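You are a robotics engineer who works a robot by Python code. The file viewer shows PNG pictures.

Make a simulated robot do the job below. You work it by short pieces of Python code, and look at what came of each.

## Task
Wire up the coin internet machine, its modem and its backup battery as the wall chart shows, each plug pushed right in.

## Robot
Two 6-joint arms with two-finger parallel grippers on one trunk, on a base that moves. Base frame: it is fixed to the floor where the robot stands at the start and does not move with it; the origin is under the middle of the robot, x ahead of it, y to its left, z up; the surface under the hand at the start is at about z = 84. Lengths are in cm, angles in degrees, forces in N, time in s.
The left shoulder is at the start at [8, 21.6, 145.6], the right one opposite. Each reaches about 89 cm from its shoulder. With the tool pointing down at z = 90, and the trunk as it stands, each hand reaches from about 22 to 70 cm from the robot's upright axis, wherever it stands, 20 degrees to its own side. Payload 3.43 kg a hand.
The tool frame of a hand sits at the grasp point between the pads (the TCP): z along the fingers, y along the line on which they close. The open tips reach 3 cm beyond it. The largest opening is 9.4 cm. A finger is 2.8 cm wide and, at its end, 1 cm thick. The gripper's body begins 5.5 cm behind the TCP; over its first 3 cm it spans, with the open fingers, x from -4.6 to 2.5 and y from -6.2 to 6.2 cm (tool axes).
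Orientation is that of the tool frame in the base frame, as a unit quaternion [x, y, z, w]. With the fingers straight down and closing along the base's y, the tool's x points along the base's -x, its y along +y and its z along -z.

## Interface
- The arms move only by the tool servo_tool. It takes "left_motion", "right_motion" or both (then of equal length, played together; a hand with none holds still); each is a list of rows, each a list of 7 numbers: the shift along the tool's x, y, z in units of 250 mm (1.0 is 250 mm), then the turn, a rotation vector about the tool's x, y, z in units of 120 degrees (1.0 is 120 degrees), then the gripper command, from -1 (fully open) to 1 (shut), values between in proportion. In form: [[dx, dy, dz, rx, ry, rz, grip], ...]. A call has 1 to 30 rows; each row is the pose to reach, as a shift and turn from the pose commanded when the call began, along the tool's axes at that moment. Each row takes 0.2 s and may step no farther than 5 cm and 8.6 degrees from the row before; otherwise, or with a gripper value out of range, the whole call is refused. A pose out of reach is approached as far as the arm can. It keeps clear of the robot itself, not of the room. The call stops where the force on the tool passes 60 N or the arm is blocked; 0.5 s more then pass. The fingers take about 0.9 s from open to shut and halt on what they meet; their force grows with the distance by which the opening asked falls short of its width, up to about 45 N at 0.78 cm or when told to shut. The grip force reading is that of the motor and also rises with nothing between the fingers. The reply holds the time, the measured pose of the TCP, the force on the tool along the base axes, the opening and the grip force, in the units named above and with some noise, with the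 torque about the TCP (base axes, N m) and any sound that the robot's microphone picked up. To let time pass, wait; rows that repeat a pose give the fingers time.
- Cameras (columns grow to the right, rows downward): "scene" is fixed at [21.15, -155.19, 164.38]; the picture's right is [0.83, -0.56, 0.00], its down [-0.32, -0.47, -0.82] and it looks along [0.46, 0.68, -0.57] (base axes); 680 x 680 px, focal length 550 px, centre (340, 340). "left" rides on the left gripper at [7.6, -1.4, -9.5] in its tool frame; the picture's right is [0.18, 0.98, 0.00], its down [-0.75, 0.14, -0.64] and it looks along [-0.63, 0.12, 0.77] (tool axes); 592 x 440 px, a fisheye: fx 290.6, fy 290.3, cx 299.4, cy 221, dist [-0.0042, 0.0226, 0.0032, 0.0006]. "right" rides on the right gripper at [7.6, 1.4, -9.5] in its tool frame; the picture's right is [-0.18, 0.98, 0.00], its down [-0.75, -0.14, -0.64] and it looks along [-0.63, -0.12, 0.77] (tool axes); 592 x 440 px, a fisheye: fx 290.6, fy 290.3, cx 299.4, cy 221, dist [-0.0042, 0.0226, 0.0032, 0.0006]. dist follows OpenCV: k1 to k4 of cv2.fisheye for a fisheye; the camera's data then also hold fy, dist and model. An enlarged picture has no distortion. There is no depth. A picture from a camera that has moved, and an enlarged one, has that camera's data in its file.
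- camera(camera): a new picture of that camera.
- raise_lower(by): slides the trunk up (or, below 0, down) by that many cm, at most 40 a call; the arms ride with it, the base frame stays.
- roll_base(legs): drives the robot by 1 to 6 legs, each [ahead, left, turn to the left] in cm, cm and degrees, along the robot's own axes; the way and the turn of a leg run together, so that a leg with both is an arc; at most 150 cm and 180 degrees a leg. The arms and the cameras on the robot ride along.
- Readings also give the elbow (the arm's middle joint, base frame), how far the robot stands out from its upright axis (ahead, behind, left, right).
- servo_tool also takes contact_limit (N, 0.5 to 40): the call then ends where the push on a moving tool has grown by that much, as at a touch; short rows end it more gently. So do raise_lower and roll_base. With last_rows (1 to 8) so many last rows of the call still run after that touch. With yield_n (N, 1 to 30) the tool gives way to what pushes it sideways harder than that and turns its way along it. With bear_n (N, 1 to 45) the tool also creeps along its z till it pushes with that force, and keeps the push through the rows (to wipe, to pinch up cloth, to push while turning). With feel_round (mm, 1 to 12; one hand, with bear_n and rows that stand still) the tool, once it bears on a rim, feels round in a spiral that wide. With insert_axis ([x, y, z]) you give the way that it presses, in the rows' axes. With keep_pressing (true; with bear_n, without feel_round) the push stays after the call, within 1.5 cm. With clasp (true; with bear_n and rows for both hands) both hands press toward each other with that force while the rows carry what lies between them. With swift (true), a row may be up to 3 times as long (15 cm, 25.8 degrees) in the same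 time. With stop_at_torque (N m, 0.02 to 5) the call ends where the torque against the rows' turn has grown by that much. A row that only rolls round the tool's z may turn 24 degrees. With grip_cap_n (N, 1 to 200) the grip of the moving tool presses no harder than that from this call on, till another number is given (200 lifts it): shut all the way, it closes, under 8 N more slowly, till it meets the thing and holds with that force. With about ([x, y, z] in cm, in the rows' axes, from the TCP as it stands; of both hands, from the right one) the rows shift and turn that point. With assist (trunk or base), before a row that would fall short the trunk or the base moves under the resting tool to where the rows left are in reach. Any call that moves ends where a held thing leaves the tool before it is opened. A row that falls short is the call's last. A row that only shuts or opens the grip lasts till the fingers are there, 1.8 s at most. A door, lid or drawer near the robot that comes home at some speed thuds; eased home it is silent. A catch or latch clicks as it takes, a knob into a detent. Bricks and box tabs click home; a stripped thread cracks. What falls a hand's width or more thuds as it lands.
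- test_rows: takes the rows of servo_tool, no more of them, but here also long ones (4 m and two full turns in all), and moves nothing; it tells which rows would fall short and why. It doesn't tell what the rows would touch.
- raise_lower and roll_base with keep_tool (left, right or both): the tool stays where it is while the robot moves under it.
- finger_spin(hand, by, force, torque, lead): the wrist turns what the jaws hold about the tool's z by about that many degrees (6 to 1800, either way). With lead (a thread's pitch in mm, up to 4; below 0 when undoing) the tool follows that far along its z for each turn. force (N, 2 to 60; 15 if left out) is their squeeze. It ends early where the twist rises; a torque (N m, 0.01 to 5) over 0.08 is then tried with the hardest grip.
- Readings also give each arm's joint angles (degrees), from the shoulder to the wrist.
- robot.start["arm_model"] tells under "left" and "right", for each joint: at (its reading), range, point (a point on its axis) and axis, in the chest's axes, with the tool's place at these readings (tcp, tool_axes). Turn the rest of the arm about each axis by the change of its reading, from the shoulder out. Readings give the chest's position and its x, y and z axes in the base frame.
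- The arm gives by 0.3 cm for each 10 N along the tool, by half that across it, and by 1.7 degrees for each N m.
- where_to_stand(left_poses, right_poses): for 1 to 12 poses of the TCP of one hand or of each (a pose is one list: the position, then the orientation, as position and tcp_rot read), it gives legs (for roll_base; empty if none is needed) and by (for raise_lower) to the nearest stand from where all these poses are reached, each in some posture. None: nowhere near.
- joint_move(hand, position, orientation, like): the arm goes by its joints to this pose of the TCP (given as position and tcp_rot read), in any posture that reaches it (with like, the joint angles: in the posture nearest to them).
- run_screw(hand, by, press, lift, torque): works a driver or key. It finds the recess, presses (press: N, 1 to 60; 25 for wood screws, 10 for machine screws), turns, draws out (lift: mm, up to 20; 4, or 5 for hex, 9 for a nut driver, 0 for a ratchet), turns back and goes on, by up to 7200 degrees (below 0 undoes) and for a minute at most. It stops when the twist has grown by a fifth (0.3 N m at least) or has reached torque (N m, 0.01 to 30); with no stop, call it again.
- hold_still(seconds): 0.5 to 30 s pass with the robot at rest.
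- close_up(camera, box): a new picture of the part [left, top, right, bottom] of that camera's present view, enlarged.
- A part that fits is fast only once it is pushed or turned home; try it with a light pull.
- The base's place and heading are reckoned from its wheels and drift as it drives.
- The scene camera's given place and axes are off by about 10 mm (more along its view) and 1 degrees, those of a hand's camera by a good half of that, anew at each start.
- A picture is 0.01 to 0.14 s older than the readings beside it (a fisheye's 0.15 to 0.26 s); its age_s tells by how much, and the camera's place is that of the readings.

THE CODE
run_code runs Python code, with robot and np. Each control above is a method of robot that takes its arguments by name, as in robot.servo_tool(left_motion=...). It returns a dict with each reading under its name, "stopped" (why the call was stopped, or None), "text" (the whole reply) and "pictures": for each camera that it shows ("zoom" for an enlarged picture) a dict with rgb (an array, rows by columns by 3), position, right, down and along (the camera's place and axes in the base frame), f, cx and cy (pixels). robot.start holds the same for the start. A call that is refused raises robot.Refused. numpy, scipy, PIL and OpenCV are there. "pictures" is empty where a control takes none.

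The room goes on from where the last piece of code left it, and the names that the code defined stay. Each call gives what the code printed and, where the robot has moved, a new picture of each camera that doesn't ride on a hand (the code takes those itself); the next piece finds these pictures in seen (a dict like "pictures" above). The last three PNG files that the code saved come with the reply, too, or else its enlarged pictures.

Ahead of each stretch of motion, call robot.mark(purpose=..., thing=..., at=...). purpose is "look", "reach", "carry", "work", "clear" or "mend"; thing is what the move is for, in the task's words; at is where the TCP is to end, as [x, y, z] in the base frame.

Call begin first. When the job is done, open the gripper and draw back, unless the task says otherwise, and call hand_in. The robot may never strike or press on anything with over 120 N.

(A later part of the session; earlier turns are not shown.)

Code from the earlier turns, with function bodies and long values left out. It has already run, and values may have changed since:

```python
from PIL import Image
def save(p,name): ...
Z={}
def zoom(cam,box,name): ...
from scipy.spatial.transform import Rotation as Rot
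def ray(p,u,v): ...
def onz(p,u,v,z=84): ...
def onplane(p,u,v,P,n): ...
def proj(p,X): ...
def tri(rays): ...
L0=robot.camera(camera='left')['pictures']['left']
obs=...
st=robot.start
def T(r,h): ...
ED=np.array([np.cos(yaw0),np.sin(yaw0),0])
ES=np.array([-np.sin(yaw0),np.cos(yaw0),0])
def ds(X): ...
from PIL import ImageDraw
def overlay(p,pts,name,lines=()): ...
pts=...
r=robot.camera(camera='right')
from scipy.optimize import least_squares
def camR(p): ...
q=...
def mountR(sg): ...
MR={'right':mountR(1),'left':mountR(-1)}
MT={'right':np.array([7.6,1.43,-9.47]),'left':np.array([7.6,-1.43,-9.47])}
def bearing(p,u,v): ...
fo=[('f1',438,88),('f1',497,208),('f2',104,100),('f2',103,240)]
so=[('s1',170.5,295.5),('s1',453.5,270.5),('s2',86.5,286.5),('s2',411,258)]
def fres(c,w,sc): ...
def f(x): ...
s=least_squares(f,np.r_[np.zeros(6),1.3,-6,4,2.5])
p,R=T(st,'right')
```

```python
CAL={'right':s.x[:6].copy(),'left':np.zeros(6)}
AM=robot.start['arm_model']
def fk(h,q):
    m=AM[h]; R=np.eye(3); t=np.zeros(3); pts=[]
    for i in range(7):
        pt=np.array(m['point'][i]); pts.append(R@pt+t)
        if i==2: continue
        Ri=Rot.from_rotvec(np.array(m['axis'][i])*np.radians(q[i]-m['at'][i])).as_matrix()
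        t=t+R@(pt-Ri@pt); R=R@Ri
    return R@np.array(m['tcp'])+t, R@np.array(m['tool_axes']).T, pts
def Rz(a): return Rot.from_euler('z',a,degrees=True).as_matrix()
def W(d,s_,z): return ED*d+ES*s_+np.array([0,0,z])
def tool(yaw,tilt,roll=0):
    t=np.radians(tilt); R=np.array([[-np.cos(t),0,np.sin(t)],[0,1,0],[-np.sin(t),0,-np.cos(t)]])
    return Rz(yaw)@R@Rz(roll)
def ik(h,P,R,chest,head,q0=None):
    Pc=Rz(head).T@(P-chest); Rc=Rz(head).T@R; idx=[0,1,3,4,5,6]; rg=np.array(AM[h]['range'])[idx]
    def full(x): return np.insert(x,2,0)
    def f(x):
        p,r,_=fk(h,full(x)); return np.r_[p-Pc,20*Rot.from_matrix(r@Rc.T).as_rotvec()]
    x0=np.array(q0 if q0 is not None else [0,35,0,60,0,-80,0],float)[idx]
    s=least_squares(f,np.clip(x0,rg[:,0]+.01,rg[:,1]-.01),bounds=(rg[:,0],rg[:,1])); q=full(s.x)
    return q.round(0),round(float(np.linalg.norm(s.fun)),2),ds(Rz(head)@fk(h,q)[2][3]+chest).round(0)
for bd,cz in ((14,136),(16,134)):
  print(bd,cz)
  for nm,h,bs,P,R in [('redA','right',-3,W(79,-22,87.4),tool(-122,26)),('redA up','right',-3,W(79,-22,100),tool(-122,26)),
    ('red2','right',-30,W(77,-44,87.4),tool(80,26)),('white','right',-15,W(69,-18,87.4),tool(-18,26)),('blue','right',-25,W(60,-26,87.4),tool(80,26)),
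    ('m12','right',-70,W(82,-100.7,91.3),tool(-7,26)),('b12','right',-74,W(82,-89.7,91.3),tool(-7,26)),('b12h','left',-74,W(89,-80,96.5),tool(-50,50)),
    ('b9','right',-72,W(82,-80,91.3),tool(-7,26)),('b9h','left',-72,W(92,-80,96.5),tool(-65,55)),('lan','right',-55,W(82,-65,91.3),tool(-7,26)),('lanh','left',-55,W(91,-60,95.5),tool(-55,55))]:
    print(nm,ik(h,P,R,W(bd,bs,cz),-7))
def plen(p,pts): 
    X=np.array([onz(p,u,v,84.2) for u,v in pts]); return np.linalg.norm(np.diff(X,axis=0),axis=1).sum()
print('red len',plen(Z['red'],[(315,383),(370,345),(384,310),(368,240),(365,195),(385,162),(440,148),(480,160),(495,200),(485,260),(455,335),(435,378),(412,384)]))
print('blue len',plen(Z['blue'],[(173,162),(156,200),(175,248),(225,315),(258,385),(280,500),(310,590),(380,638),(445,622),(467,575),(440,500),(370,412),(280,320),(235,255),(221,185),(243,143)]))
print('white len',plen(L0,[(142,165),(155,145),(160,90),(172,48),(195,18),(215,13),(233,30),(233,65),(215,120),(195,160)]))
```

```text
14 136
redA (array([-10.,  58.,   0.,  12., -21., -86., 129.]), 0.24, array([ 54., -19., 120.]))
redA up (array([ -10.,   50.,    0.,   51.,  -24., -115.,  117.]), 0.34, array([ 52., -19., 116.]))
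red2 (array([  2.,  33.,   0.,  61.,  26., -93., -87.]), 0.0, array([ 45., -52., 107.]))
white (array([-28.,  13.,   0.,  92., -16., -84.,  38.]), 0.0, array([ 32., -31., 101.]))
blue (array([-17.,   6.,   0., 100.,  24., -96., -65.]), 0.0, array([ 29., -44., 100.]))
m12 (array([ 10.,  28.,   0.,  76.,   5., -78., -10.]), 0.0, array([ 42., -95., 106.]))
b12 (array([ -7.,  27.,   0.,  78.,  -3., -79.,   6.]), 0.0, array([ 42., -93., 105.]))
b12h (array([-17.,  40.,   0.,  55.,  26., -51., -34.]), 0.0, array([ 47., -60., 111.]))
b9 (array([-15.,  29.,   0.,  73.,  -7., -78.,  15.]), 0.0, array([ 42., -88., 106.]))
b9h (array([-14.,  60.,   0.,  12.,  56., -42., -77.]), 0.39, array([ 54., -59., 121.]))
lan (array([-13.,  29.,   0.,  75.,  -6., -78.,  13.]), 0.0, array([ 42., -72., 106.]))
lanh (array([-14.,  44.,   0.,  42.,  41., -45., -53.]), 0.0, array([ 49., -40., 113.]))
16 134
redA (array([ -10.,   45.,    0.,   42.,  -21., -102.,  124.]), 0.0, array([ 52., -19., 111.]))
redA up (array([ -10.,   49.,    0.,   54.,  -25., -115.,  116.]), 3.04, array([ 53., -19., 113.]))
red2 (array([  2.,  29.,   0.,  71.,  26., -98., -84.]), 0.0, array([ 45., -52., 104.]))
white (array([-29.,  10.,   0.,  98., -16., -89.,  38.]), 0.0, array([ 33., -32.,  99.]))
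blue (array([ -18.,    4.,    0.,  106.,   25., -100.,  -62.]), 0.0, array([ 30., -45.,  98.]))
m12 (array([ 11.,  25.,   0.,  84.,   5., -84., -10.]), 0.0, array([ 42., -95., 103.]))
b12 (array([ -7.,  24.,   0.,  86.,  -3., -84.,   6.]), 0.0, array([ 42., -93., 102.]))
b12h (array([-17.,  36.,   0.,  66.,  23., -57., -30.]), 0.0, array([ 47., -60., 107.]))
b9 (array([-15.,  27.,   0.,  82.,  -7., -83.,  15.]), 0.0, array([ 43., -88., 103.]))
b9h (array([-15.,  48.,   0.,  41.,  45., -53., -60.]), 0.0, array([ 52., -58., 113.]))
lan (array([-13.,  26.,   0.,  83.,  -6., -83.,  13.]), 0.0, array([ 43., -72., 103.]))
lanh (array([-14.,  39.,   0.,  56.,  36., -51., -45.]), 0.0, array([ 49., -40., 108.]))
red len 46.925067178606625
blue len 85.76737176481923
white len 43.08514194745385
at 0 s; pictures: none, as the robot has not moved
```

```python
from scipy.interpolate import PchipInterpolator, CubicSpline
from scipy.spatial.transform import Slerp
GRIP={'left':-1.0,'right':-1.0}; LOG=[]; STAND=[0]
def gcmd(g): return 1-2*g/9.4
def pose_of(p,h):
    R=camR(p)@MR[h].T; return np.array(p['position'])-R@MT[h],R
def snap(h,name=None):
    p=robot.camera(camera=h)['pictures'][h]; p['hand']=h; p['stand']=STAND[0]
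    if name: Z[name]=p; save(p,name+'.png'); LOG.append(name)
    return p
def pose(h): return pose_of(snap(h),h)
def fix(p,h):
    P,R=pose_of(p,h); c=CAL[h]; q=dict(p); M=R@Rot.from_rotvec(c[3:6]).as_matrix()@MR[h]
    q['position']=P+R@(MT[h]+c[:3]); q['right'],q['down'],q['along']=M.T; return q
def path(P0,R0,g0,wps,N=400):
    Ps=np.array([P0]+[w[0] for w in wps]); Rs=Rot.from_matrix([R0]+[w[1] for w in wps]); gs=[g0]
    for w in wps: gs.append(w[2] if len(w)>2 and w[2] is not None else gs[-1])
    seg=[max(np.linalg.norm(Ps[i+1]-Ps[i])/5,np.degrees((Rs[i+1]*Rs[i].inv()).magnitude())/8.6,1e-3) for i in range(len(wps))]
    u=np.r_[0,np.cumsum(seg)]; L=u[-1]; u=u/L
    pi=PchipInterpolator(u,Ps); sl=Slerp(u,Rs)
    return L,lambda t:(pi(t),sl(t).as_matrix(),float(np.interp(t,u,gs)))
def ease(n):
    t=(np.arange(n)+.5)/n; k=min(.5,3/n); v=np.sin(np.pi/2*np.minimum(1,np.minimum(t,1-t)/k)); c=np.cumsum(v); return np.clip(c/c[-1],0,1)
def mkrows(speed=0.7,nmin=2,**hw):
    base={h:pose(h) for h in hw}; ps={h:path(*base[h],GRIP[h],hw[h]) for h in hw}
    n=min(30,max(nmin,int(np.ceil(max(v[0] for v in ps.values())/speed))+2)); out={}
    for h in hw:
        P0,R0=base[h]; rows=[]
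        for t in ease(n):
            P,R,g=ps[h][1](t); rows.append([*(R0.T@(P-P0)/25),*(np.degrees(Rot.from_matrix(R0.T@R).as_rotvec())/120),g])
        out[h+'_motion']=[[float(x) for x in r_] for r_ in rows]
    return out
def show(r):
    print('t',r.get('t'),'stopped',r['stopped'])
    for h in ('left','right'):
        if h+'_position' in r: print(' ',h,'dsz',ds(np.array(r[h+'_position'])),'F',ds(np.array(r[h+'_ft_force'])),'gap',r[h+'_finger_gap'],r[h+'_grasp_force'],'q',r[h+'_joint angles'])
    ex=[l for l in r['text'].split('\n') if not l.startswith(('left_','right_','t:','chest axes','stands','trunk'))]; print(' ',ex)
def move(speed=0.7,nmin=2,opts={},test=False,**hw):
    rows=mkrows(speed,nmin,**hw)
    if test: print(robot.test_rows(**rows)['text']); return
    r=robot.servo_tool(**rows,**opts)
    for h in hw: GRIP[h]=rows[h+'_motion'][-1][6]
    show(r); return r
robot.mark(purpose='reach',thing='white lead',at=[66.5,-29.0,87.4])
r=robot.roll_base(legs=[[15.7,-6,-7]]); show(r); STAND[0]=1
snap('left','L1a'); snap('right','R1a')
r=robot.raise_lower(by=-9); show(r)
snap('left','L1b'); snap('right','R1b')
```

```text
t 2.7 stopped None
  left dsz [ 68.89 -13.06 106.6 ] F [ 0.43 -0.25 -0.7 ] gap 9.4 0.1 q [-33.6, 33.4, 0.0, 81.1, 0.0, -114.6, 33.6]
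  right dsz [ 54.9  -58.56 100.9 ] F [-0.52  0.14  0.4 ] gap 9.39 0.0 q [46.3, 16.1, 0.0, 98.2, 0.0, -114.4, -46.3]
  ['robot x, y, heading: [15.14, -7.03, -6.8]', 'chest position: [15.54, -6.99, 145.61]']
t 4.3 stopped None
  left dsz [ 68.74 -12.95  97.7 ] F [-0.48 -0.16  0.9 ] gap 9.4 0.0 q [-33.6, 33.5, 0.0, 81.1, 0.0, -114.5, 33.6]
  right dsz [ 54.7  -58.34  92.16] F [ 0.04  0.51 -0.3 ] gap 9.39 0.1 q [46.3, 16.1, 0.0, 98.4, 0.0, -114.4, -46.3]
  ['robot x, y, heading: [15.13, -7.03, -6.8]', 'chest position: [15.39, -7.1, 136.64]']
at 4 s; pictures: scene, R1a.png, L1b.png, R1b.png
```

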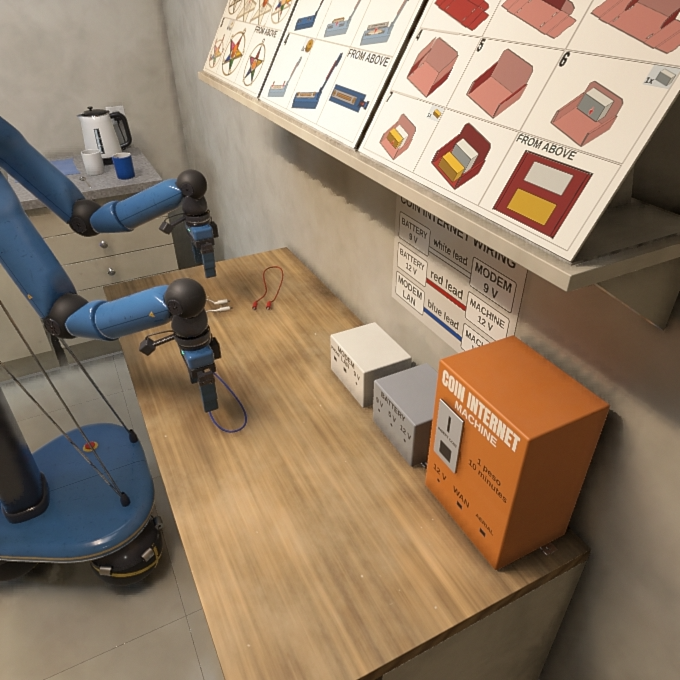

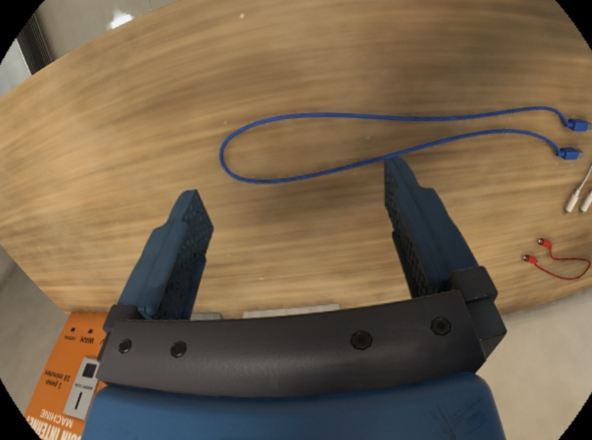

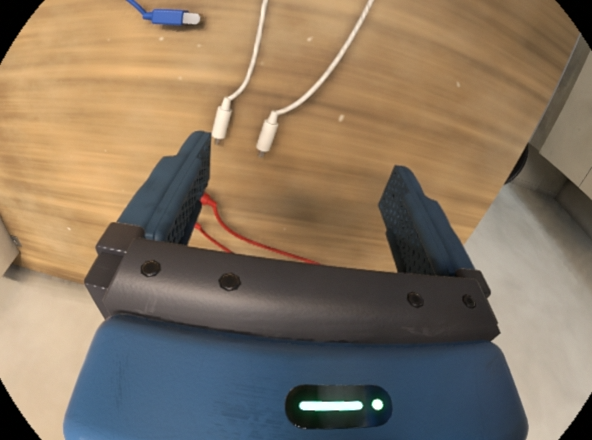

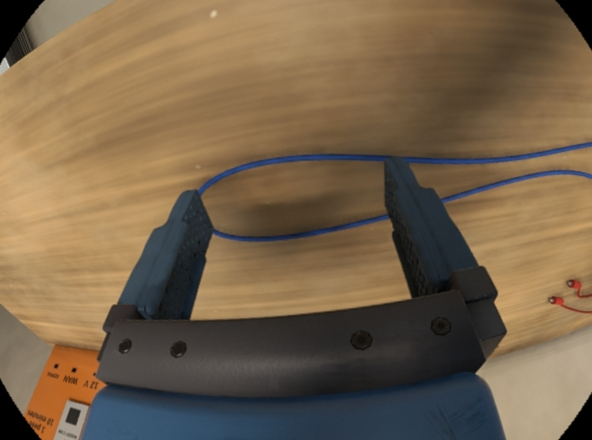

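```python
def zs(h,box,name):
    p=zoom(h,box,name); p['hand']=h; p['stand']=STAND[0]; return p
zs('left',[195,75,295,175],'L1bz')
zs('right',[180,0,420,240],'R1bz')
robot.mark(purpose='reach',thing='white lead',at=[66.5,-29.0,87.4])
kw=dict(right=[(W(62,-34,97),tool(-14,18),gcmd(4.5))],left=[(W(75,7,102),tool(-48,50),1.0)])
move(test=True,**kw)
r=move(**kw)
snap('right','R1c'); snap('left','L1c')
```

```text
every row is in reach
t 7.3 stopped None
  left dsz [ 74.96   7.05 102.1 ] F [-0.37 -0.25 -0.2 ] gap 0.0 31.0 q [1.1, 10.2, 0.0, 111.7, 31.2, -81.9, -35.1]
  right dsz [ 62.23 -34.16  97.  ] F [0.29 0.94 0.4 ] gap 4.62 0.0 q [12.0, 1.7, 0.0, 125.1, 1.5, -109.2, -4.3]
  ["left joints allow a turn about the tool's z of: [130.0, -200.0]", "right joints allow a turn about the tool's z of: [170.0, -160.0]", 'robot x, y, heading: [15.13, -7.03, -6.8]', 'chest position: [15.42, -7.1, 136.64]']
at 7 s; pictures: scene, R1bz.png, R1c.png, L1c.png
```

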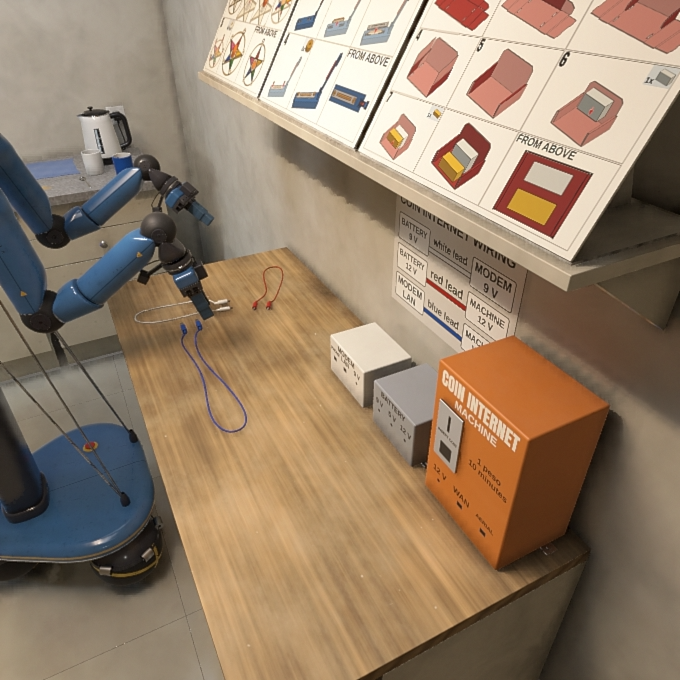

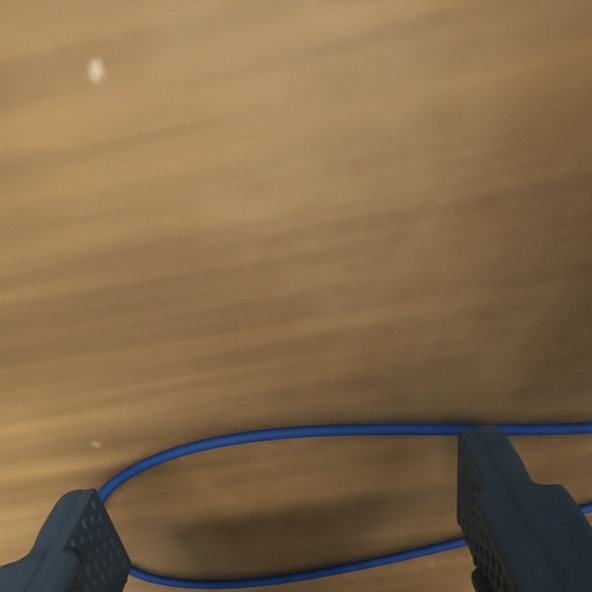

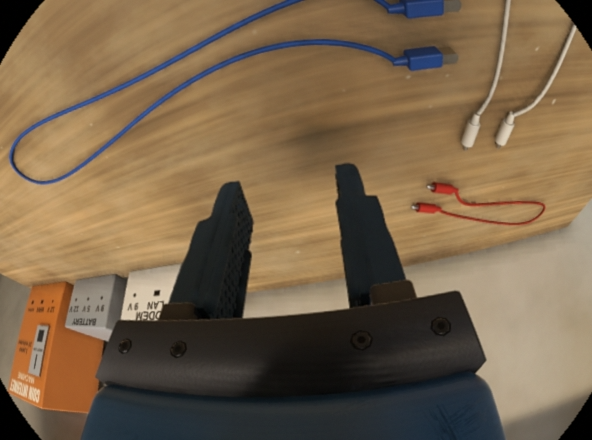

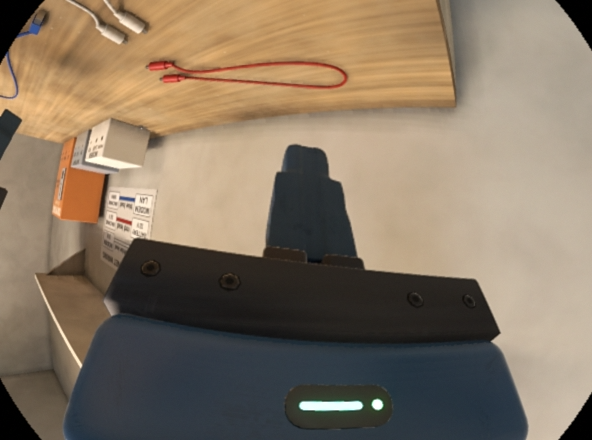

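```python
p=zs('left',[85,180,175,270],'chartL'); Image.fromarray(p['rgb']).rotate(180).save('chartL.png')
zs('right',[400,95,530,225],'R1c_w')
zs('right',[370,0,470,100],'R1c_b')
```

```text
at 7 s; pictures: chartL.png, R1c_w.png, R1c_b.png
```

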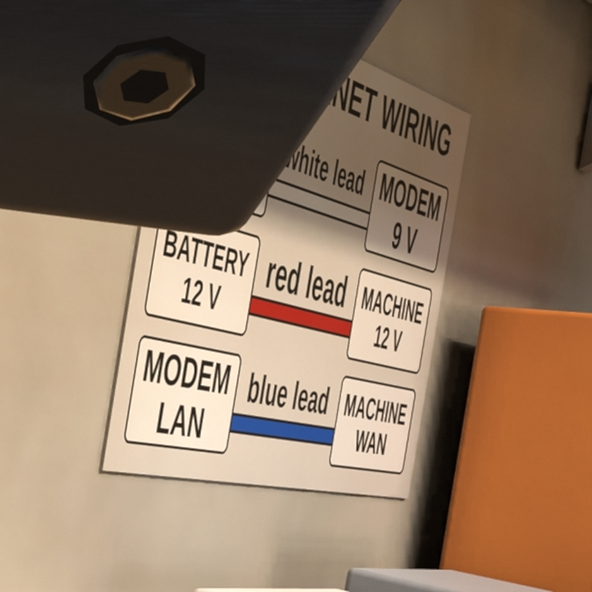

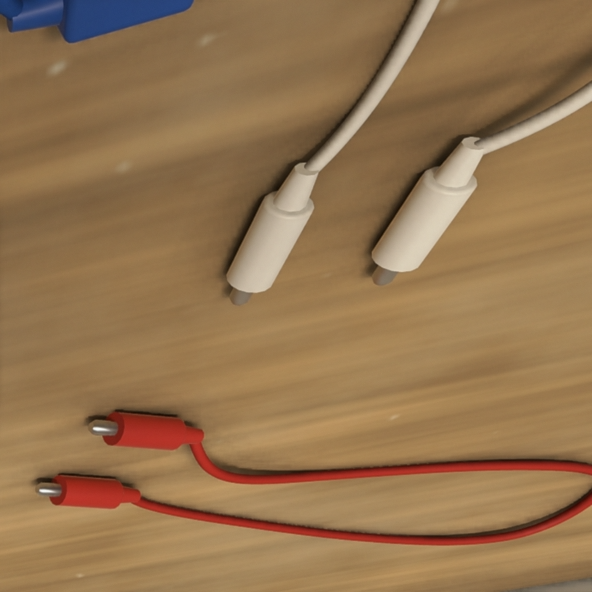

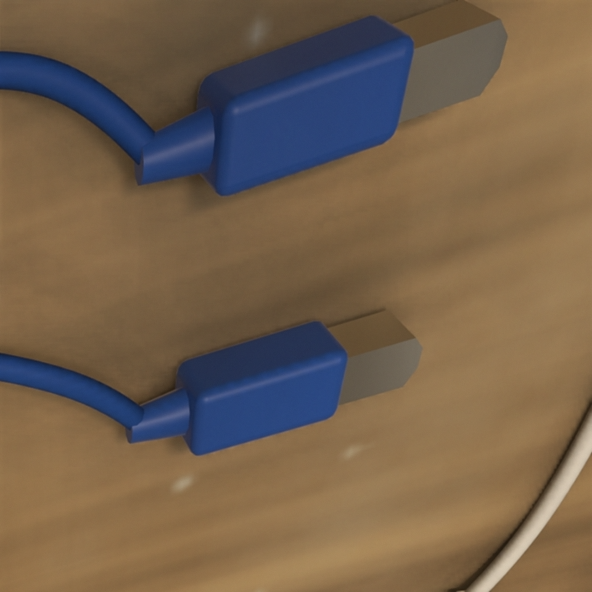

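```python
zs('right',[20,235,180,395],'R1c_s')
zs('right',[205,120,375,290],'R1c_f')
save(Z['L1bz'],'L1bz.png')
```

```text
at 7 s; pictures: R1c_s.png, R1c_f.png, L1bz.png
```

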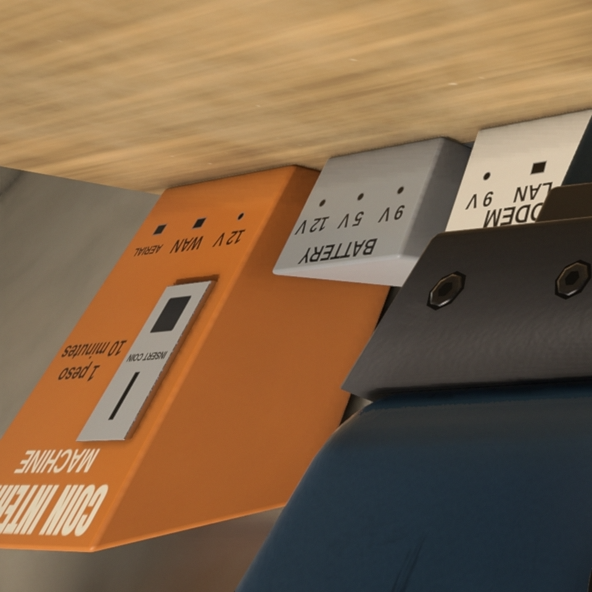

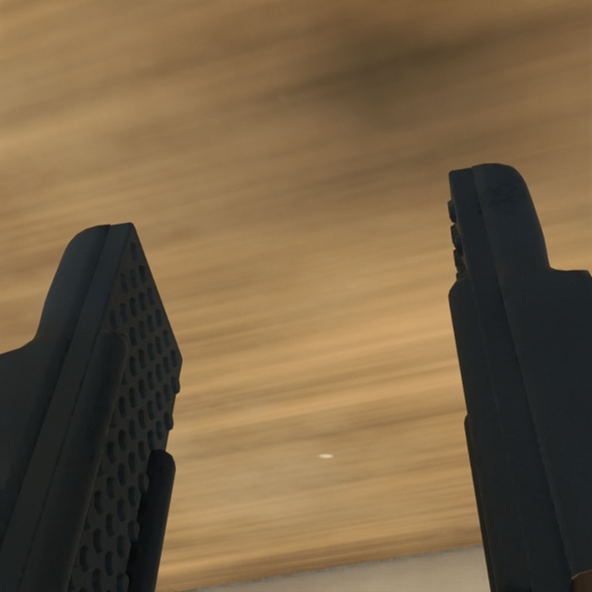

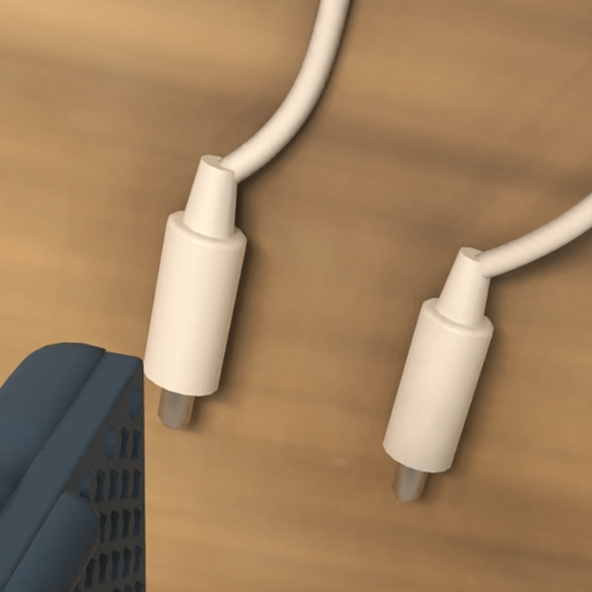

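```python
for k in ('rblue','rmach'): Z[k]['hand']='right'; Z[k]['stand']=0
for k in ('lblue','lwhite'): Z[k]['hand']='left'; Z[k]['stand']=0
OBS={k:list(v) for k,v in obs.items()}
def add(nm,**kw):
    for k,(u,v) in kw.items():
        OBS[k]=[o for o in OBS.get(k,[]) if o[0]!=nm]+[(nm,u,v)]
def blob(nm,u,v,r=8,dark=True):
    g=np.asarray(Z[nm]['rgb']).astype(float); g=g.mean(2) if dark else g[:,:,2]
    for _ in range(2):
        u0,v0=max(0,int(round(u))-r),max(0,int(round(v))-r); w=g[v0:v0+2*r+1,u0:u0+2*r+1]
        bg=np.median(np.r_[w[0],w[-1],w[:,0],w[:,-1]]); a=(bg-w) if dark else (w-bg); a=np.clip(a/a.max()-.3,0,.4)
        yy,xx=np.mgrid[:w.shape[0],:w.shape[1]]; u=u0+(a*xx).sum()/a.sum(); v=v0+(a*yy).sum()/a.sum()
    return round(u,1),round(v,1)
def addb(nm,r=8,dark=True,**kw): add(nm,**{k:blob(nm,u,v,r,dark) for k,(u,v) in kw.items()})
addb('R1c_w',12,False,E=(58,68),C=(206,40),D=(125,167))
addb('R1c_b',16,False,E=(182,485),C=(351,452),F=(259,32))
addb('R1c_s',10,m12=(240,216),wan=(199,222),aer=(160,229),b12=(322,203),b5=(360,197),b9=(400,190),o9=(487,176),lan=(539,167))
addb('modem',30,ph=(104,296),lan=(170,373),o9=(248,466)); addb('batt',18,b9=(130,274),b5=(213,373),b12=(304,479))
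addb('R1bz',20,False,G=(95,70)); addb('R1a',5,False,G=(241,16)); addb('base',5,False,G=(375,240)); Z['under']['hand']='right';Z['under']['stand']=0; addb('under',5,False,G=(451,490))
addb('L1b',6,False,A=(342,118),B=(309,39),C=(162,39),E=(117,38))
addb('R1a',4,wan=(90,331),aer=(73,330)); addb('R1b',4,wan=(74,370),aer=(57,369),m12=(94,371))
add('R1c_w',w1b=(306,168),w2b=(474,143),ra=(89,427),rb=(36,488)); add('L1bz',w1b=(217,163),w2b=(475,255))
add('white',w1b=(521,276),w2b=(507,228))
ONT=set('ABCDEFG')
FO=[('f1',438,88,1,-9.39),('f1',497,208,-1,-9.39),('f2',104,100,1,9.39),('f2',103,240,-1,9.39),('R1c_f',132,222,1,-4.62),('R1c_f',182,358,-1,-4.62),('R1c_f',449,171,1,4.62)]
BA={}
def ba(verbose=True):
    names=[k for k,o in OBS.items() if len(o)>=2]; ns=STAND[0]+1; ref=STAND[0]
    pics=sorted({o[0] for k in names for o in OBS[k]}); base={n_:(pose_of(Z[n_],Z[n_]['hand']) if 'hand' in Z[n_] else (np.array(Z[n_]['position']),camR(Z[n_]))) for n_ in pics}
    O=[(i,pics.index(n_),bearing(Z[n_],u,v),np.hypot(0.7/Z[n_]['f'],0.0007 if 'hand' in Z[n_] else 0.0002)) for i,k in enumerate(names) for n_,u,v in OBS[k]]
    li=np.array([o[0] for o in O]);pi=np.array([o[1] for o in O]);B=np.array([o[2] for o in O]);SG=np.array([o[3] for o in O])
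    X0=np.array([tri([ray(Z[n_],u,v) for n_,u,v in OBS[k]])[0] for k in names])
    fb=[bearing(Z[n_],u,v) for n_,u,v,_,_ in FO]+[bearing(Z[n_],u,v) for n_,u,v in so]
    ont=[i for i,k in enumerate(names) if k in ONT]
    def cam(x,n_):
        p=Z[n_];P,R=base[n_]
        if 'hand' not in p: return P+x[12:15],Rot.from_rotvec(x[15:18]).as_matrix()@R
        h=p['hand'];c=x[:6] if h=='right' else x[6:12]; o=x[23+3*p['stand']:26+3*p['stand']]; Q=Rz(o[2]); C=np.array([15,-40,0])
        return Q@(P+R@(MT[h]+c[:3])-C)+C+[o[0],o[1],0],Q@R@Rot.from_rotvec(c[3:]).as_matrix()@MR[h]
    def f(x,det=False):
        X=x[23+3*ns:].reshape(-1,3); cs=[cam(x,n_) for n_ in pics]; CP=np.array([c[0] for c in cs]);CR=np.array([c[1] for c in cs])
        q=np.einsum('nji,nj->ni',CR[pi],X[li]-CP[pi]); q/=np.linalg.norm(q,axis=1)[:,None]; e=(q-B)/SG[:,None]
        Rm=Rot.from_rotvec(x[3:6]).as_matrix()@MR['right']; t=MT['right']+x[:3]
        P=np.array([[sx*x[19],g/2,3] for _,_,_,sx,g in FO]+[[2.0,y,x[20]] for y in (-x[21],-x[22],x[22],x[21])]); q=(P-t)@Rm; q/=np.linalg.norm(q,axis=1)[:,None]; ef=(q-fb)/0.004
        if det: return np.linalg.norm(e,axis=1),np.linalg.norm(ef,axis=1)
        o=x[23:23+3*ns].reshape(-1,3)
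        return np.r_[e.ravel(),ef.ravel(),x[:3]/.4,x[3:6]/.008,x[6:9]/.4,x[9:12]/.008,x[12:15]/1.5,x[15:18]/.02,(x[19]-1.38)/.05,(X[ont,2]-x[18])/.01,o[ref]/1e-3,(o/1.5).ravel()]
    x0=np.r_[CAL['right'],CAL['left'],np.zeros(6),84,1.38,-6,4,2.2,np.zeros(3*ns),X0.ravel()]
    s=least_squares(f,x0,x_scale='jac'); s=least_squares(f,s.x,x_scale='jac',loss='soft_l1',f_scale=2); x=s.x; sd=np.sqrt(np.diag(np.linalg.pinv(s.jac.T@s.jac)))
    CAL['right']=x[:6].copy();CAL['left']=x[6:12].copy();CAL['scene']=x[12:18].copy(); BA['zt']=x[18]
    BA['X']=dict(zip(names,x[23+3*ns:].reshape(-1,3))); BA['sd']=dict(zip(names,sd[23+3*ns:].reshape(-1,3))); BA['o']=x[23:23+3*ns].reshape(-1,3)
    for nm,i in (('right',0),('left',6),('scene',12)): print(nm,x[i:i+3],np.degrees(x[i+3:i+6]),'+-',sd[i:i+3],np.degrees(sd[i+3:i+6]))
    print('zt',x[18].round(2),sd[18].round(2),'w',x[19].round(2),'stands',BA['o'].round(2).tolist())
    e,ef=f(x,True); print('rms',np.sqrt((e**2).mean()).round(2),'fing',ef,'bad',[(names[li[j]],pics[pi[j]],e[j].round(1)) for j in np.where(e>3)[0]])
    if verbose:
        for k in names if verbose is True else verbose: print(k,ds(BA['X'][k]),BA['sd'][k])
ba()
```

```text
right [0.42 0.5  0.53] [-0.05  0.39 -0.33] +- [0.06 0.03 0.09] [0.12 0.18 0.14]
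left [-0.55  1.47  0.41] [ 1.04 -1.18  0.01] +- [0.18 0.17 0.21] [0.33 0.38 0.21]
scene [ 0.45 -1.54  1.62] [ 0.32  0.77 -0.34] +- [0.53 0.45 0.44] [0.13 0.29 0.13]
zt 83.41 0.13 w 1.36 stands [[0.1, 0.08, 0.08], [-0.0, 0.0, -0.0]]
rms 11.13 fing [1.12 0.78 1.13 2.2  0.86 0.89 1.96 1.32 1.28 0.91 0.81] bad [('B', 'L1b', np.float64(4.5)), ('C', 'L1b', np.float64(43.6)), ('E', 'rblue', np.float64(59.6)), ('E', 'L1b', np.float64(42.1)), ('F', 'lblue', np.float64(3.2)), ('o9', 'R1c_s', np.float64(3.2))]
A [69.74 -8.43 83.41] [0.16 0.13 0.13]
B [ 63.53 -12.46  83.41] [0.13 0.1  0.13]
C [ 65.24 -21.23  83.41] [0.12 0.07 0.13]
D [ 68.22 -22.74  83.41] [0.13 0.07 0.13]
E [ 64.81 -24.64  83.41] [0.11 0.06 0.13]
F [ 57.96 -23.96  83.4 ] [0.1  0.07 0.13]
m12 [  86.01 -101.23   88.37] [0.19 0.26 0.21]
wan [  85.92 -107.44   88.45] [0.2  0.27 0.22]
aer [  85.89 -113.6    88.44] [0.21 0.29 0.23]
b12 [ 86.03 -90.01  88.44] [0.17 0.25 0.2 ]
b5 [ 86.06 -85.1   88.44] [0.16 0.24 0.19]
b9 [ 86.09 -80.19  88.44] [0.16 0.22 0.18]
o9 [ 86.37 -70.19  88.72] [0.15 0.2  0.17]
lan [ 86.41 -64.73  88.63] [0.14 0.18 0.16]
G [ 45.22 -61.04  83.41] [0.07 0.05 0.13]
w1b [ 69.54 -18.    83.83] [0.14 0.09 0.13]
w2b [ 70.14 -13.9   83.89] [0.15 0.11 0.13]
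at 7 s; pictures: none, as the robot has not moved
```

```python
def rm(k,nm): OBS[k]=[o for o in OBS[k] if o[0]!=nm]
for nm,h in (('L1b','left'),('rblue','right')):
    print(nm,{k:proj(fix(Z[nm],h),BA['X'][k]).round(0).tolist() for k in 'ABCDEF'},{k:[o[1:] for o in OBS[k] if o[0]==nm] for k in 'ABCDEF'})
rm('C','L1b');rm('E','L1b');rm('E','rblue')
ba(['w1b','o9'])
```

```text
L1b {'A': [341.0, 118.0], 'B': [308.0, 36.0], 'C': [195.0, 43.0], 'D': [176.0, 77.0], 'E': [156.0, 37.0], 'F': [170.0, -48.0]} {'A': [(np.float64(340.8), np.float64(117.4))], 'B': [(np.float64(309.1), np.float64(38.8))], 'C': [(np.float64(160.9), np.float64(38.2))], 'D': [], 'E': [(np.float64(123.1), np.float64(32.9))], 'F': []}
rblue {'A': [506.0, 431.0], 'B': [491.0, 318.0], 'C': [214.0, 362.0], 'D': [141.0, 419.0], 'E': [122.0, 358.0], 'F': [219.0, 205.0]} {'A': [(502, 430)], 'B': [(484, 316)], 'C': [], 'D': [], 'E': [(207, 361)], 'F': [(211, 203)]}
right [0.39 0.52 0.58] [ 0.08  0.39 -0.22] +- [0.06 0.03 0.09] [0.12 0.19 0.13]
left [-0.54  1.02 -0.38] [ 0.24 -0.68 -0.42] +- [0.17 0.15 0.17] [0.26 0.32 0.2 ]
scene [ 0.17 -1.6   1.35] [ 0.34  0.58 -0.38] +- [0.52 0.45 0.45] [0.13 0.28 0.13]
zt 83.25 0.12 w 1.36 stands [[0.09, 0.28, 0.06], [-0.0, 0.0, 0.0]]
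rms 0.93 fing [1.05 0.69 0.66 1.9  0.75 0.91 1.64 1.17 0.9  0.68 0.78] bad [('o9', 'R1c_s', np.float64(3.3))]
w1b [ 69.56 -18.17  83.87] [0.13 0.09 0.12]
o9 [ 86.36 -70.33  88.73] [0.15 0.19 0.17]
at 7 s; pictures: none, as the robot has not moved
```

```python
add('L1b',E=(160.9,38.2)); addb('rblue',6,False,C=(207,361))
robot.mark(purpose='reach',thing='white lead plug',at=list(W(70.4,-18.4,86.7)))
r=move(right=[(W(66.5,-22,95),tool(-17,24),gcmd(3.2)),(W(69.4,-18.2,90.3),tool(-18,26))])
snap('right','R1d'); zs('right',[220,60,420,260],'R1d_w'); zs('right',[0,190,160,350],'R1d_s'); zs('right',[100,0,300,200],'R1d_k')
```

```text
t 9.4 stopped None
  left dsz [ 74.93   7.03 102.11] F [0.25 0.43 0.  ] gap 0.0 30.7 q [1.0, 10.2, 0.0, 111.7, 31.1, -82.0, -35.0]
  right dsz [ 69.41 -18.3   90.27] F [-0.25  0.37 -0.6 ] gap 3.21 0.0 q [-15.3, 4.6, 0.0, 106.2, -11.4, -86.9, 24.8]
  ["right joints allow a turn about the tool's z of: [140.0, -190.0]", 'robot x, y, heading: [15.13, -7.03, -6.8]', 'chest position: [15.39, -7.09, 136.64]']
at 9 s; pictures: scene, R1d_w.png, R1d_s.png, R1d_k.png
```

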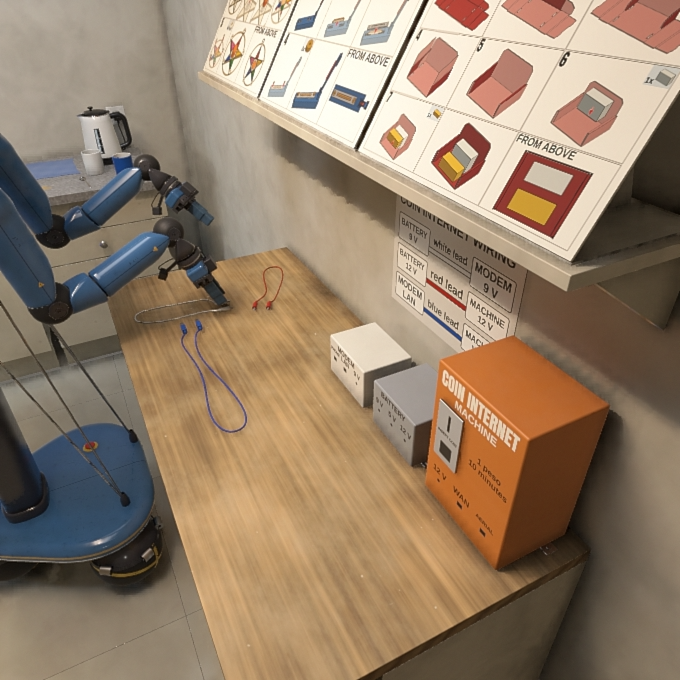

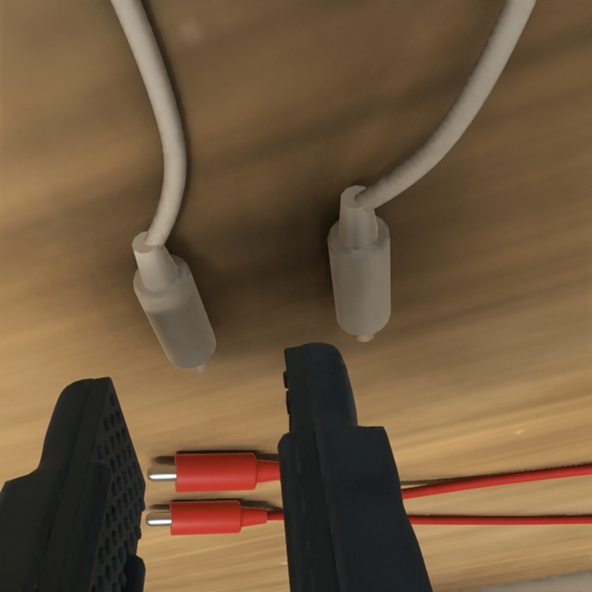

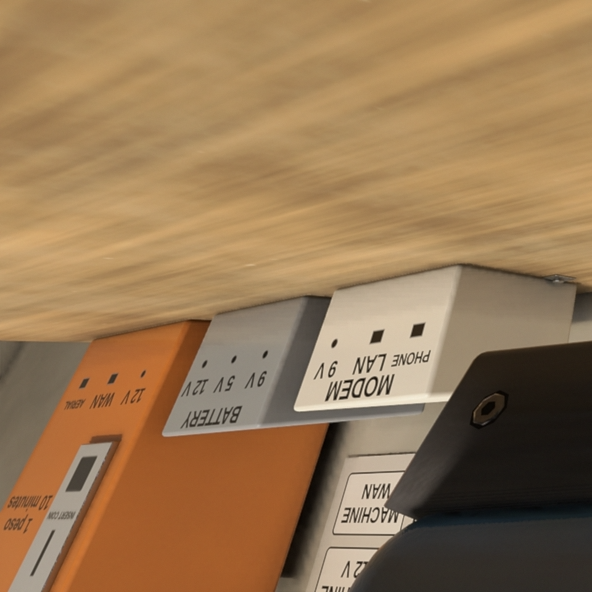

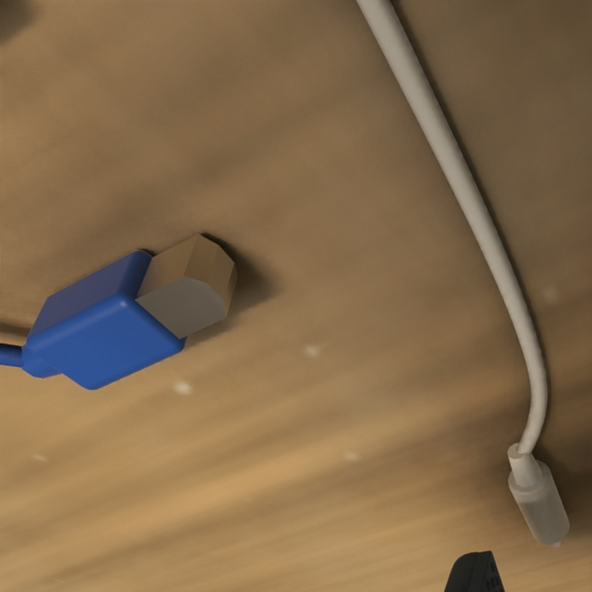

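```python
p=zs('right',[120,235,190,305],'brk1'); Image.fromarray(p['rgb']).rotate(180).save('brk1.png')
zoom('scene',[395,440,445,490],'brk2'); zoom('scene',[490,490,600,600],'brk3')
```

```text
at 9 s; pictures: brk1.png, brk2.png, brk3.png
```

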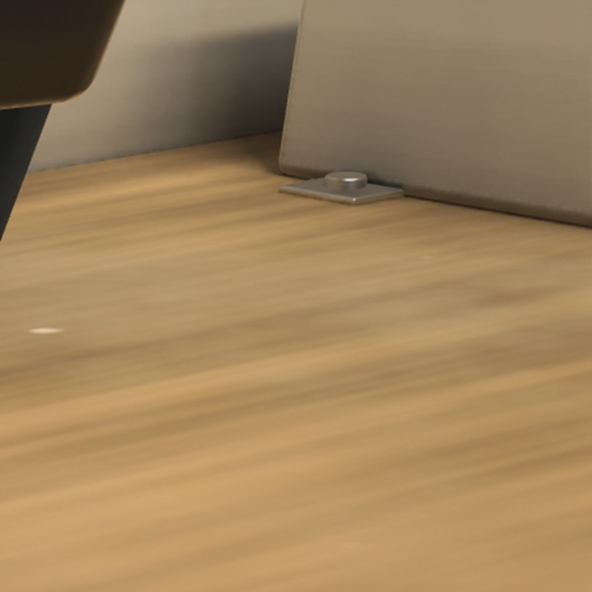

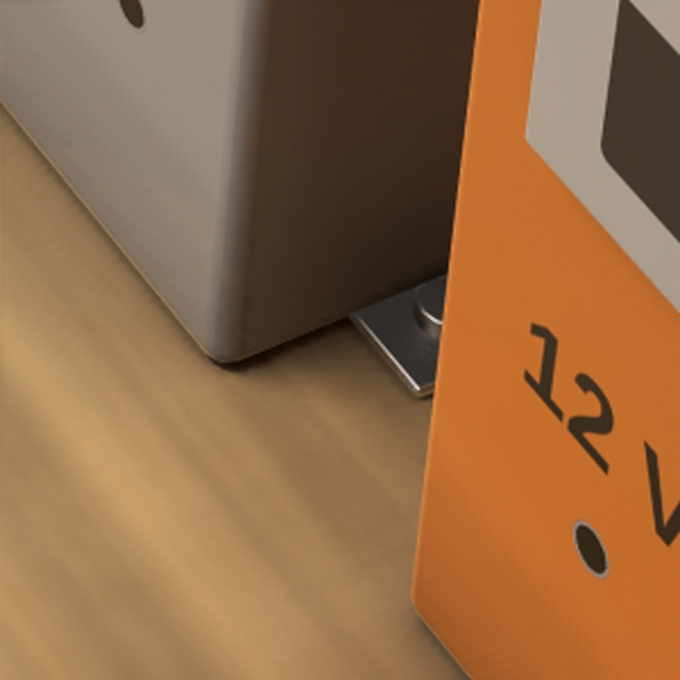

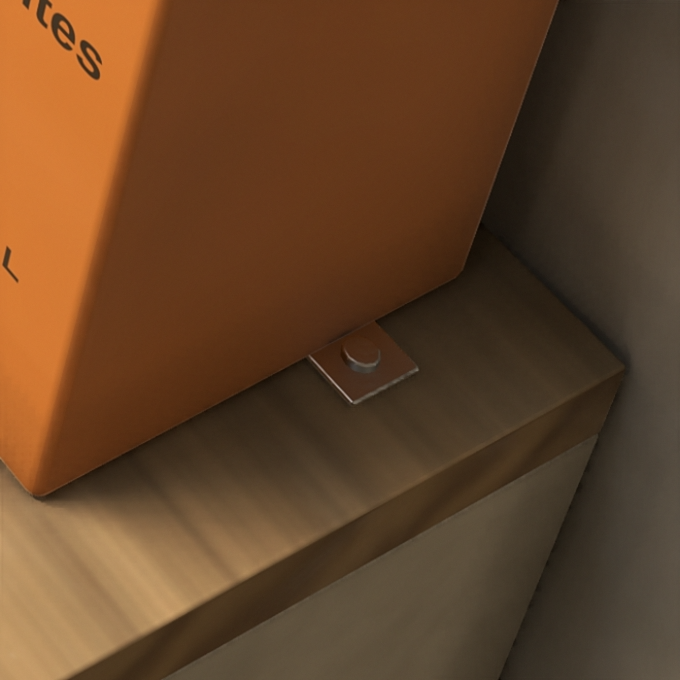

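```python
addb('R1d_k',14,False,E=(182,388),C=(312,351),D=(351,457))
addb('R1d_s',10,m12=(143,373),wan=(112,378),aer=(84,383),b12=(204,364),b5=(234,359),b9=(265,354),o9=(334,343),lan=(377,337),ph=(418,330))
add('R1d_w',w1b=(148,243),w2b=(358,196),ra=(147,473),rb=(146,518))
FO+=[('R1d_w',110,377,1,-3.21),('R1d_w',146,487,-1,-3.21),('R1d_w',285,349,1,3.21)]
ba(['w1b','w2b','ra','rb','o9','m12'])
from scipy.ndimage import map_coordinates, gaussian_filter
from scipy.spatial import ConvexHull
def C(nm):
    p=Z[nm]
    if 'hand' not in p:
        q=dict(p); c=CAL['scene']; q['position']=p['position']+c[:3]; q['right'],q['down'],q['along']=(Rot.from_rotvec(c[3:]).as_matrix()@camR(p)).T; return q
    q=fix(p,p['hand']); o=BA['o'][p['stand']] if p['stand']<len(BA['o']) else np.zeros(3); Q=Rz(o[2]); Cc=np.array([15,-40,0])
    q['position']=Q@(q['position']-Cc)+Cc+[o[0],o[1],0]
    for k in ('right','down','along'): q[k]=Q@q[k]
    return q
def pj(p,X):
    c=(X-p['position'])@np.array([p['right'],p['down'],p['along']]).T; return np.c_[p['cx']+p['f']*c[:,0]/c[:,2],p['cy']+p['f']*c[:,1]/c[:,2]]
def ring(x,r,n=32): a=np.arange(n)*2*np.pi/n; return np.c_[np.full(n,x),r*np.cos(a),r*np.sin(a)]
def barrel(L=2.6,r=0.62,lp=0.95):  # origin: middle of the body's front face, x forward
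    return [np.r_[ring(0,r),ring(-L+.05,r),ring(-L,r-.06)],np.r_[ring(0,.275),ring(lp-.22,.275),ring(lp-.08,.2),ring(lp,.08)],np.r_[ring(-L,.39),ring(-L-1.0,.28)]]
def PR(x): return Rot.from_euler('ZYX',[x[3],-x[4],x[5]],degrees=True).as_matrix()
def drawm(nm,parts,x,out,sc=1):
    p=C(nm); im=Image.fromarray(np.asarray(p['rgb']).astype(np.uint8)); U=[pj(p,V@PR(x).T+x[:3]) for V in parts]; A=np.vstack(U)
    c=(A.min(0)+A.max(0))/2; hw=(A.max(0)-A.min(0)).max()*.75; b=[int(c[0]-hw),int(c[1]-hw)]; n_=int(2*hw); im=im.crop([b[0],b[1],b[0]+n_,b[1]+n_]).resize((450,450),Image.BICUBIC); d=ImageDraw.Draw(im)
    for u in U:
        h=(u[ConvexHull(u).vertices]-b+.5)*450/n_; d.line([tuple(q) for q in np.r_[h,h[:1]]],fill=(0,255,0))
    return im
def sheet(ims,name):
    S=Image.new('RGB',(sum(i.width for i in ims),max(i.height for i in ims))); x=0
    for i in ims: S.paste(i,(x,0)); x+=i.width
    S.save(name)
def fitm(pics,model,x0,sig,rng=(12,7,4,3),use=(0,1,2),out='fit.png',mask=None):
    x=np.array(x0,float); cams=[C(n_) for n_ in pics]; ims=[gaussian_filter(np.asarray(c['rgb']).astype(float),(.8,.8,0)) for c in cams]
    for rg in rng:
        M=[]; parts=model(*x[6:])
        for ci,(c,im) in enumerate(zip(cams,ims)):
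            U=[pj(c,V@PR(x).T+x[:3]) for V in parts]; H=[ConvexHull(u) for u in U]
            for k in use:
                hv=H[k].vertices; acc=0
                for a,b in zip(hv,np.roll(hv,-1)):
                    e=U[k][b]-U[k][a]; l=np.linalg.norm(e); nr=np.array([e[1],-e[0]])/l
                    while acc<l:
                        t=acc/l; acc+=4; q=U[k][a]+t*e
                        if any((H[j].equations@np.r_[q,1]).max()<2 for j in range(len(U)) if j!=k): continue
                        if q.min()<rg+2 or q.max()>im.shape[0]-rg-3: continue
                        if mask and mask(pics[ci],c,q): continue
                        ss=np.arange(-rg-1,rg+1.01,.5); pts=q+ss[:,None]*nr; pr=np.array([map_coordinates(im[:,:,ch],pts.T[::-1],order=1) for ch in range(3)])
                        g=np.linalg.norm(pr[:,4:]-pr[:,:-4],axis=0); j=g.argmax()
                        if g[j]>8 and 0<j<len(g)-1: M.append((ci,k,a,b,t,*nr,nr@q+ss[j+2]))
                    acc-=l
        M=np.array(M); I=M[:,:4].astype(int)
        def f(y):
            ps=model(*y[6:]); off=np.r_[0,np.cumsum([len(v) for v in ps])]; V=np.vstack(ps)@PR(y).T+y[:3]; U=np.array([pj(c,V) for c in cams])
            q=U[I[:,0],off[I[:,1]]+I[:,2]]*(1-M[:,4:5])+U[I[:,0],off[I[:,1]]+I[:,3]]*M[:,4:5]
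            e=(q*M[:,5:7]).sum(1)-M[:,7]; e=np.sign(e)*np.sqrt(np.log1p((e/(rg/4))**2))*(rg/4)
            return np.r_[e/3,(y-x0)/sig]
        s=least_squares(f,x); x=s.x
    sheet([drawm(n_,model(*x[6:]),x,None) for n_ in pics],out)
    print('fit dsz',ds(x[:3]),'ypr',x[3:6],'dims',x[6:],'n',len(M),'med',np.median(abs(s.fun[:len(M)]*3)).round(2),'sd',np.sqrt(np.diag(np.linalg.inv(s.jac.T@s.jac)))[:6]); return x
b=BA['X']['w1b']; x0=np.r_[b+Rz(-18)@[3.6,0,0],-18,0,0,2.6,.62,.95]
xw=fitm(['R1c_w','R1d_w','L1bz'],barrel,x0,np.array([1,1,1,10,.5,.01,.3,.1,.2]))
```

```text
right [0.49 0.51 0.57] [ 0.16  0.17 -0.5 ] +- [0.05 0.03 0.08] [0.08 0.13 0.07]
left [-0.24  0.7  -0.15] [ 1.03 -0.43 -0.21] +- [0.15 0.11 0.13] [0.25 0.28 0.2 ]
scene [ 0.86  1.67 -0.49] [ 0.33  0.33 -0.16] +- [0.43 0.37 0.35] [0.13 0.26 0.09]
zt 83.98 0.05 w 1.37 stands [[0.39, 0.4, -0.0], [-0.0, -0.0, -0.0]]
rms 1.86 fing [0.83 0.44 0.88 1.61 0.53 0.86 1.62 0.43 0.31 2.14 1.53 1.46 1.08 1.16] bad [('B', 'lwhite', np.float64(3.4)), ('C', 'rblue', np.float64(5.3)), ('wan', 'R1c_s', np.float64(3.1)), ('aer', 'R1c_s', np.float64(3.0)), ('b12', 'R1d_s', np.float64(5.0)), ('o9', 'R1d_s', np.float64(3.3)), ('lan', 'R1d_s', np.float64(3.1)), ('G', 'R1a', np.float64(3.2)), ('G', 'base', np.float64(4.4)), ('G', 'under', np.float64(4.2))]
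w1b [ 68.84 -18.64  84.61] [0.08 0.05 0.06]
w2b [ 69.43 -14.64  84.57] [0.08 0.05 0.06]
ra [ 77.98 -23.14  84.69] [0.09 0.06 0.06]
rb [ 81.35 -24.83  84.7 ] [0.1  0.06 0.07]
o9 [ 85.35 -69.16  89.31] [0.11 0.13 0.13]
m12 [ 84.96 -99.46  89.2 ] [0.13 0.17 0.17]
fit dsz [ 72.35 -19.18  84.64] ypr [-16.09   0.21   0.  ] dims [2.57 0.61 0.95] n 309 med 0.44 sd [0.02 0.01 0.02 0.22 0.42 0.01]
at 9 s; pictures: fit.png
```

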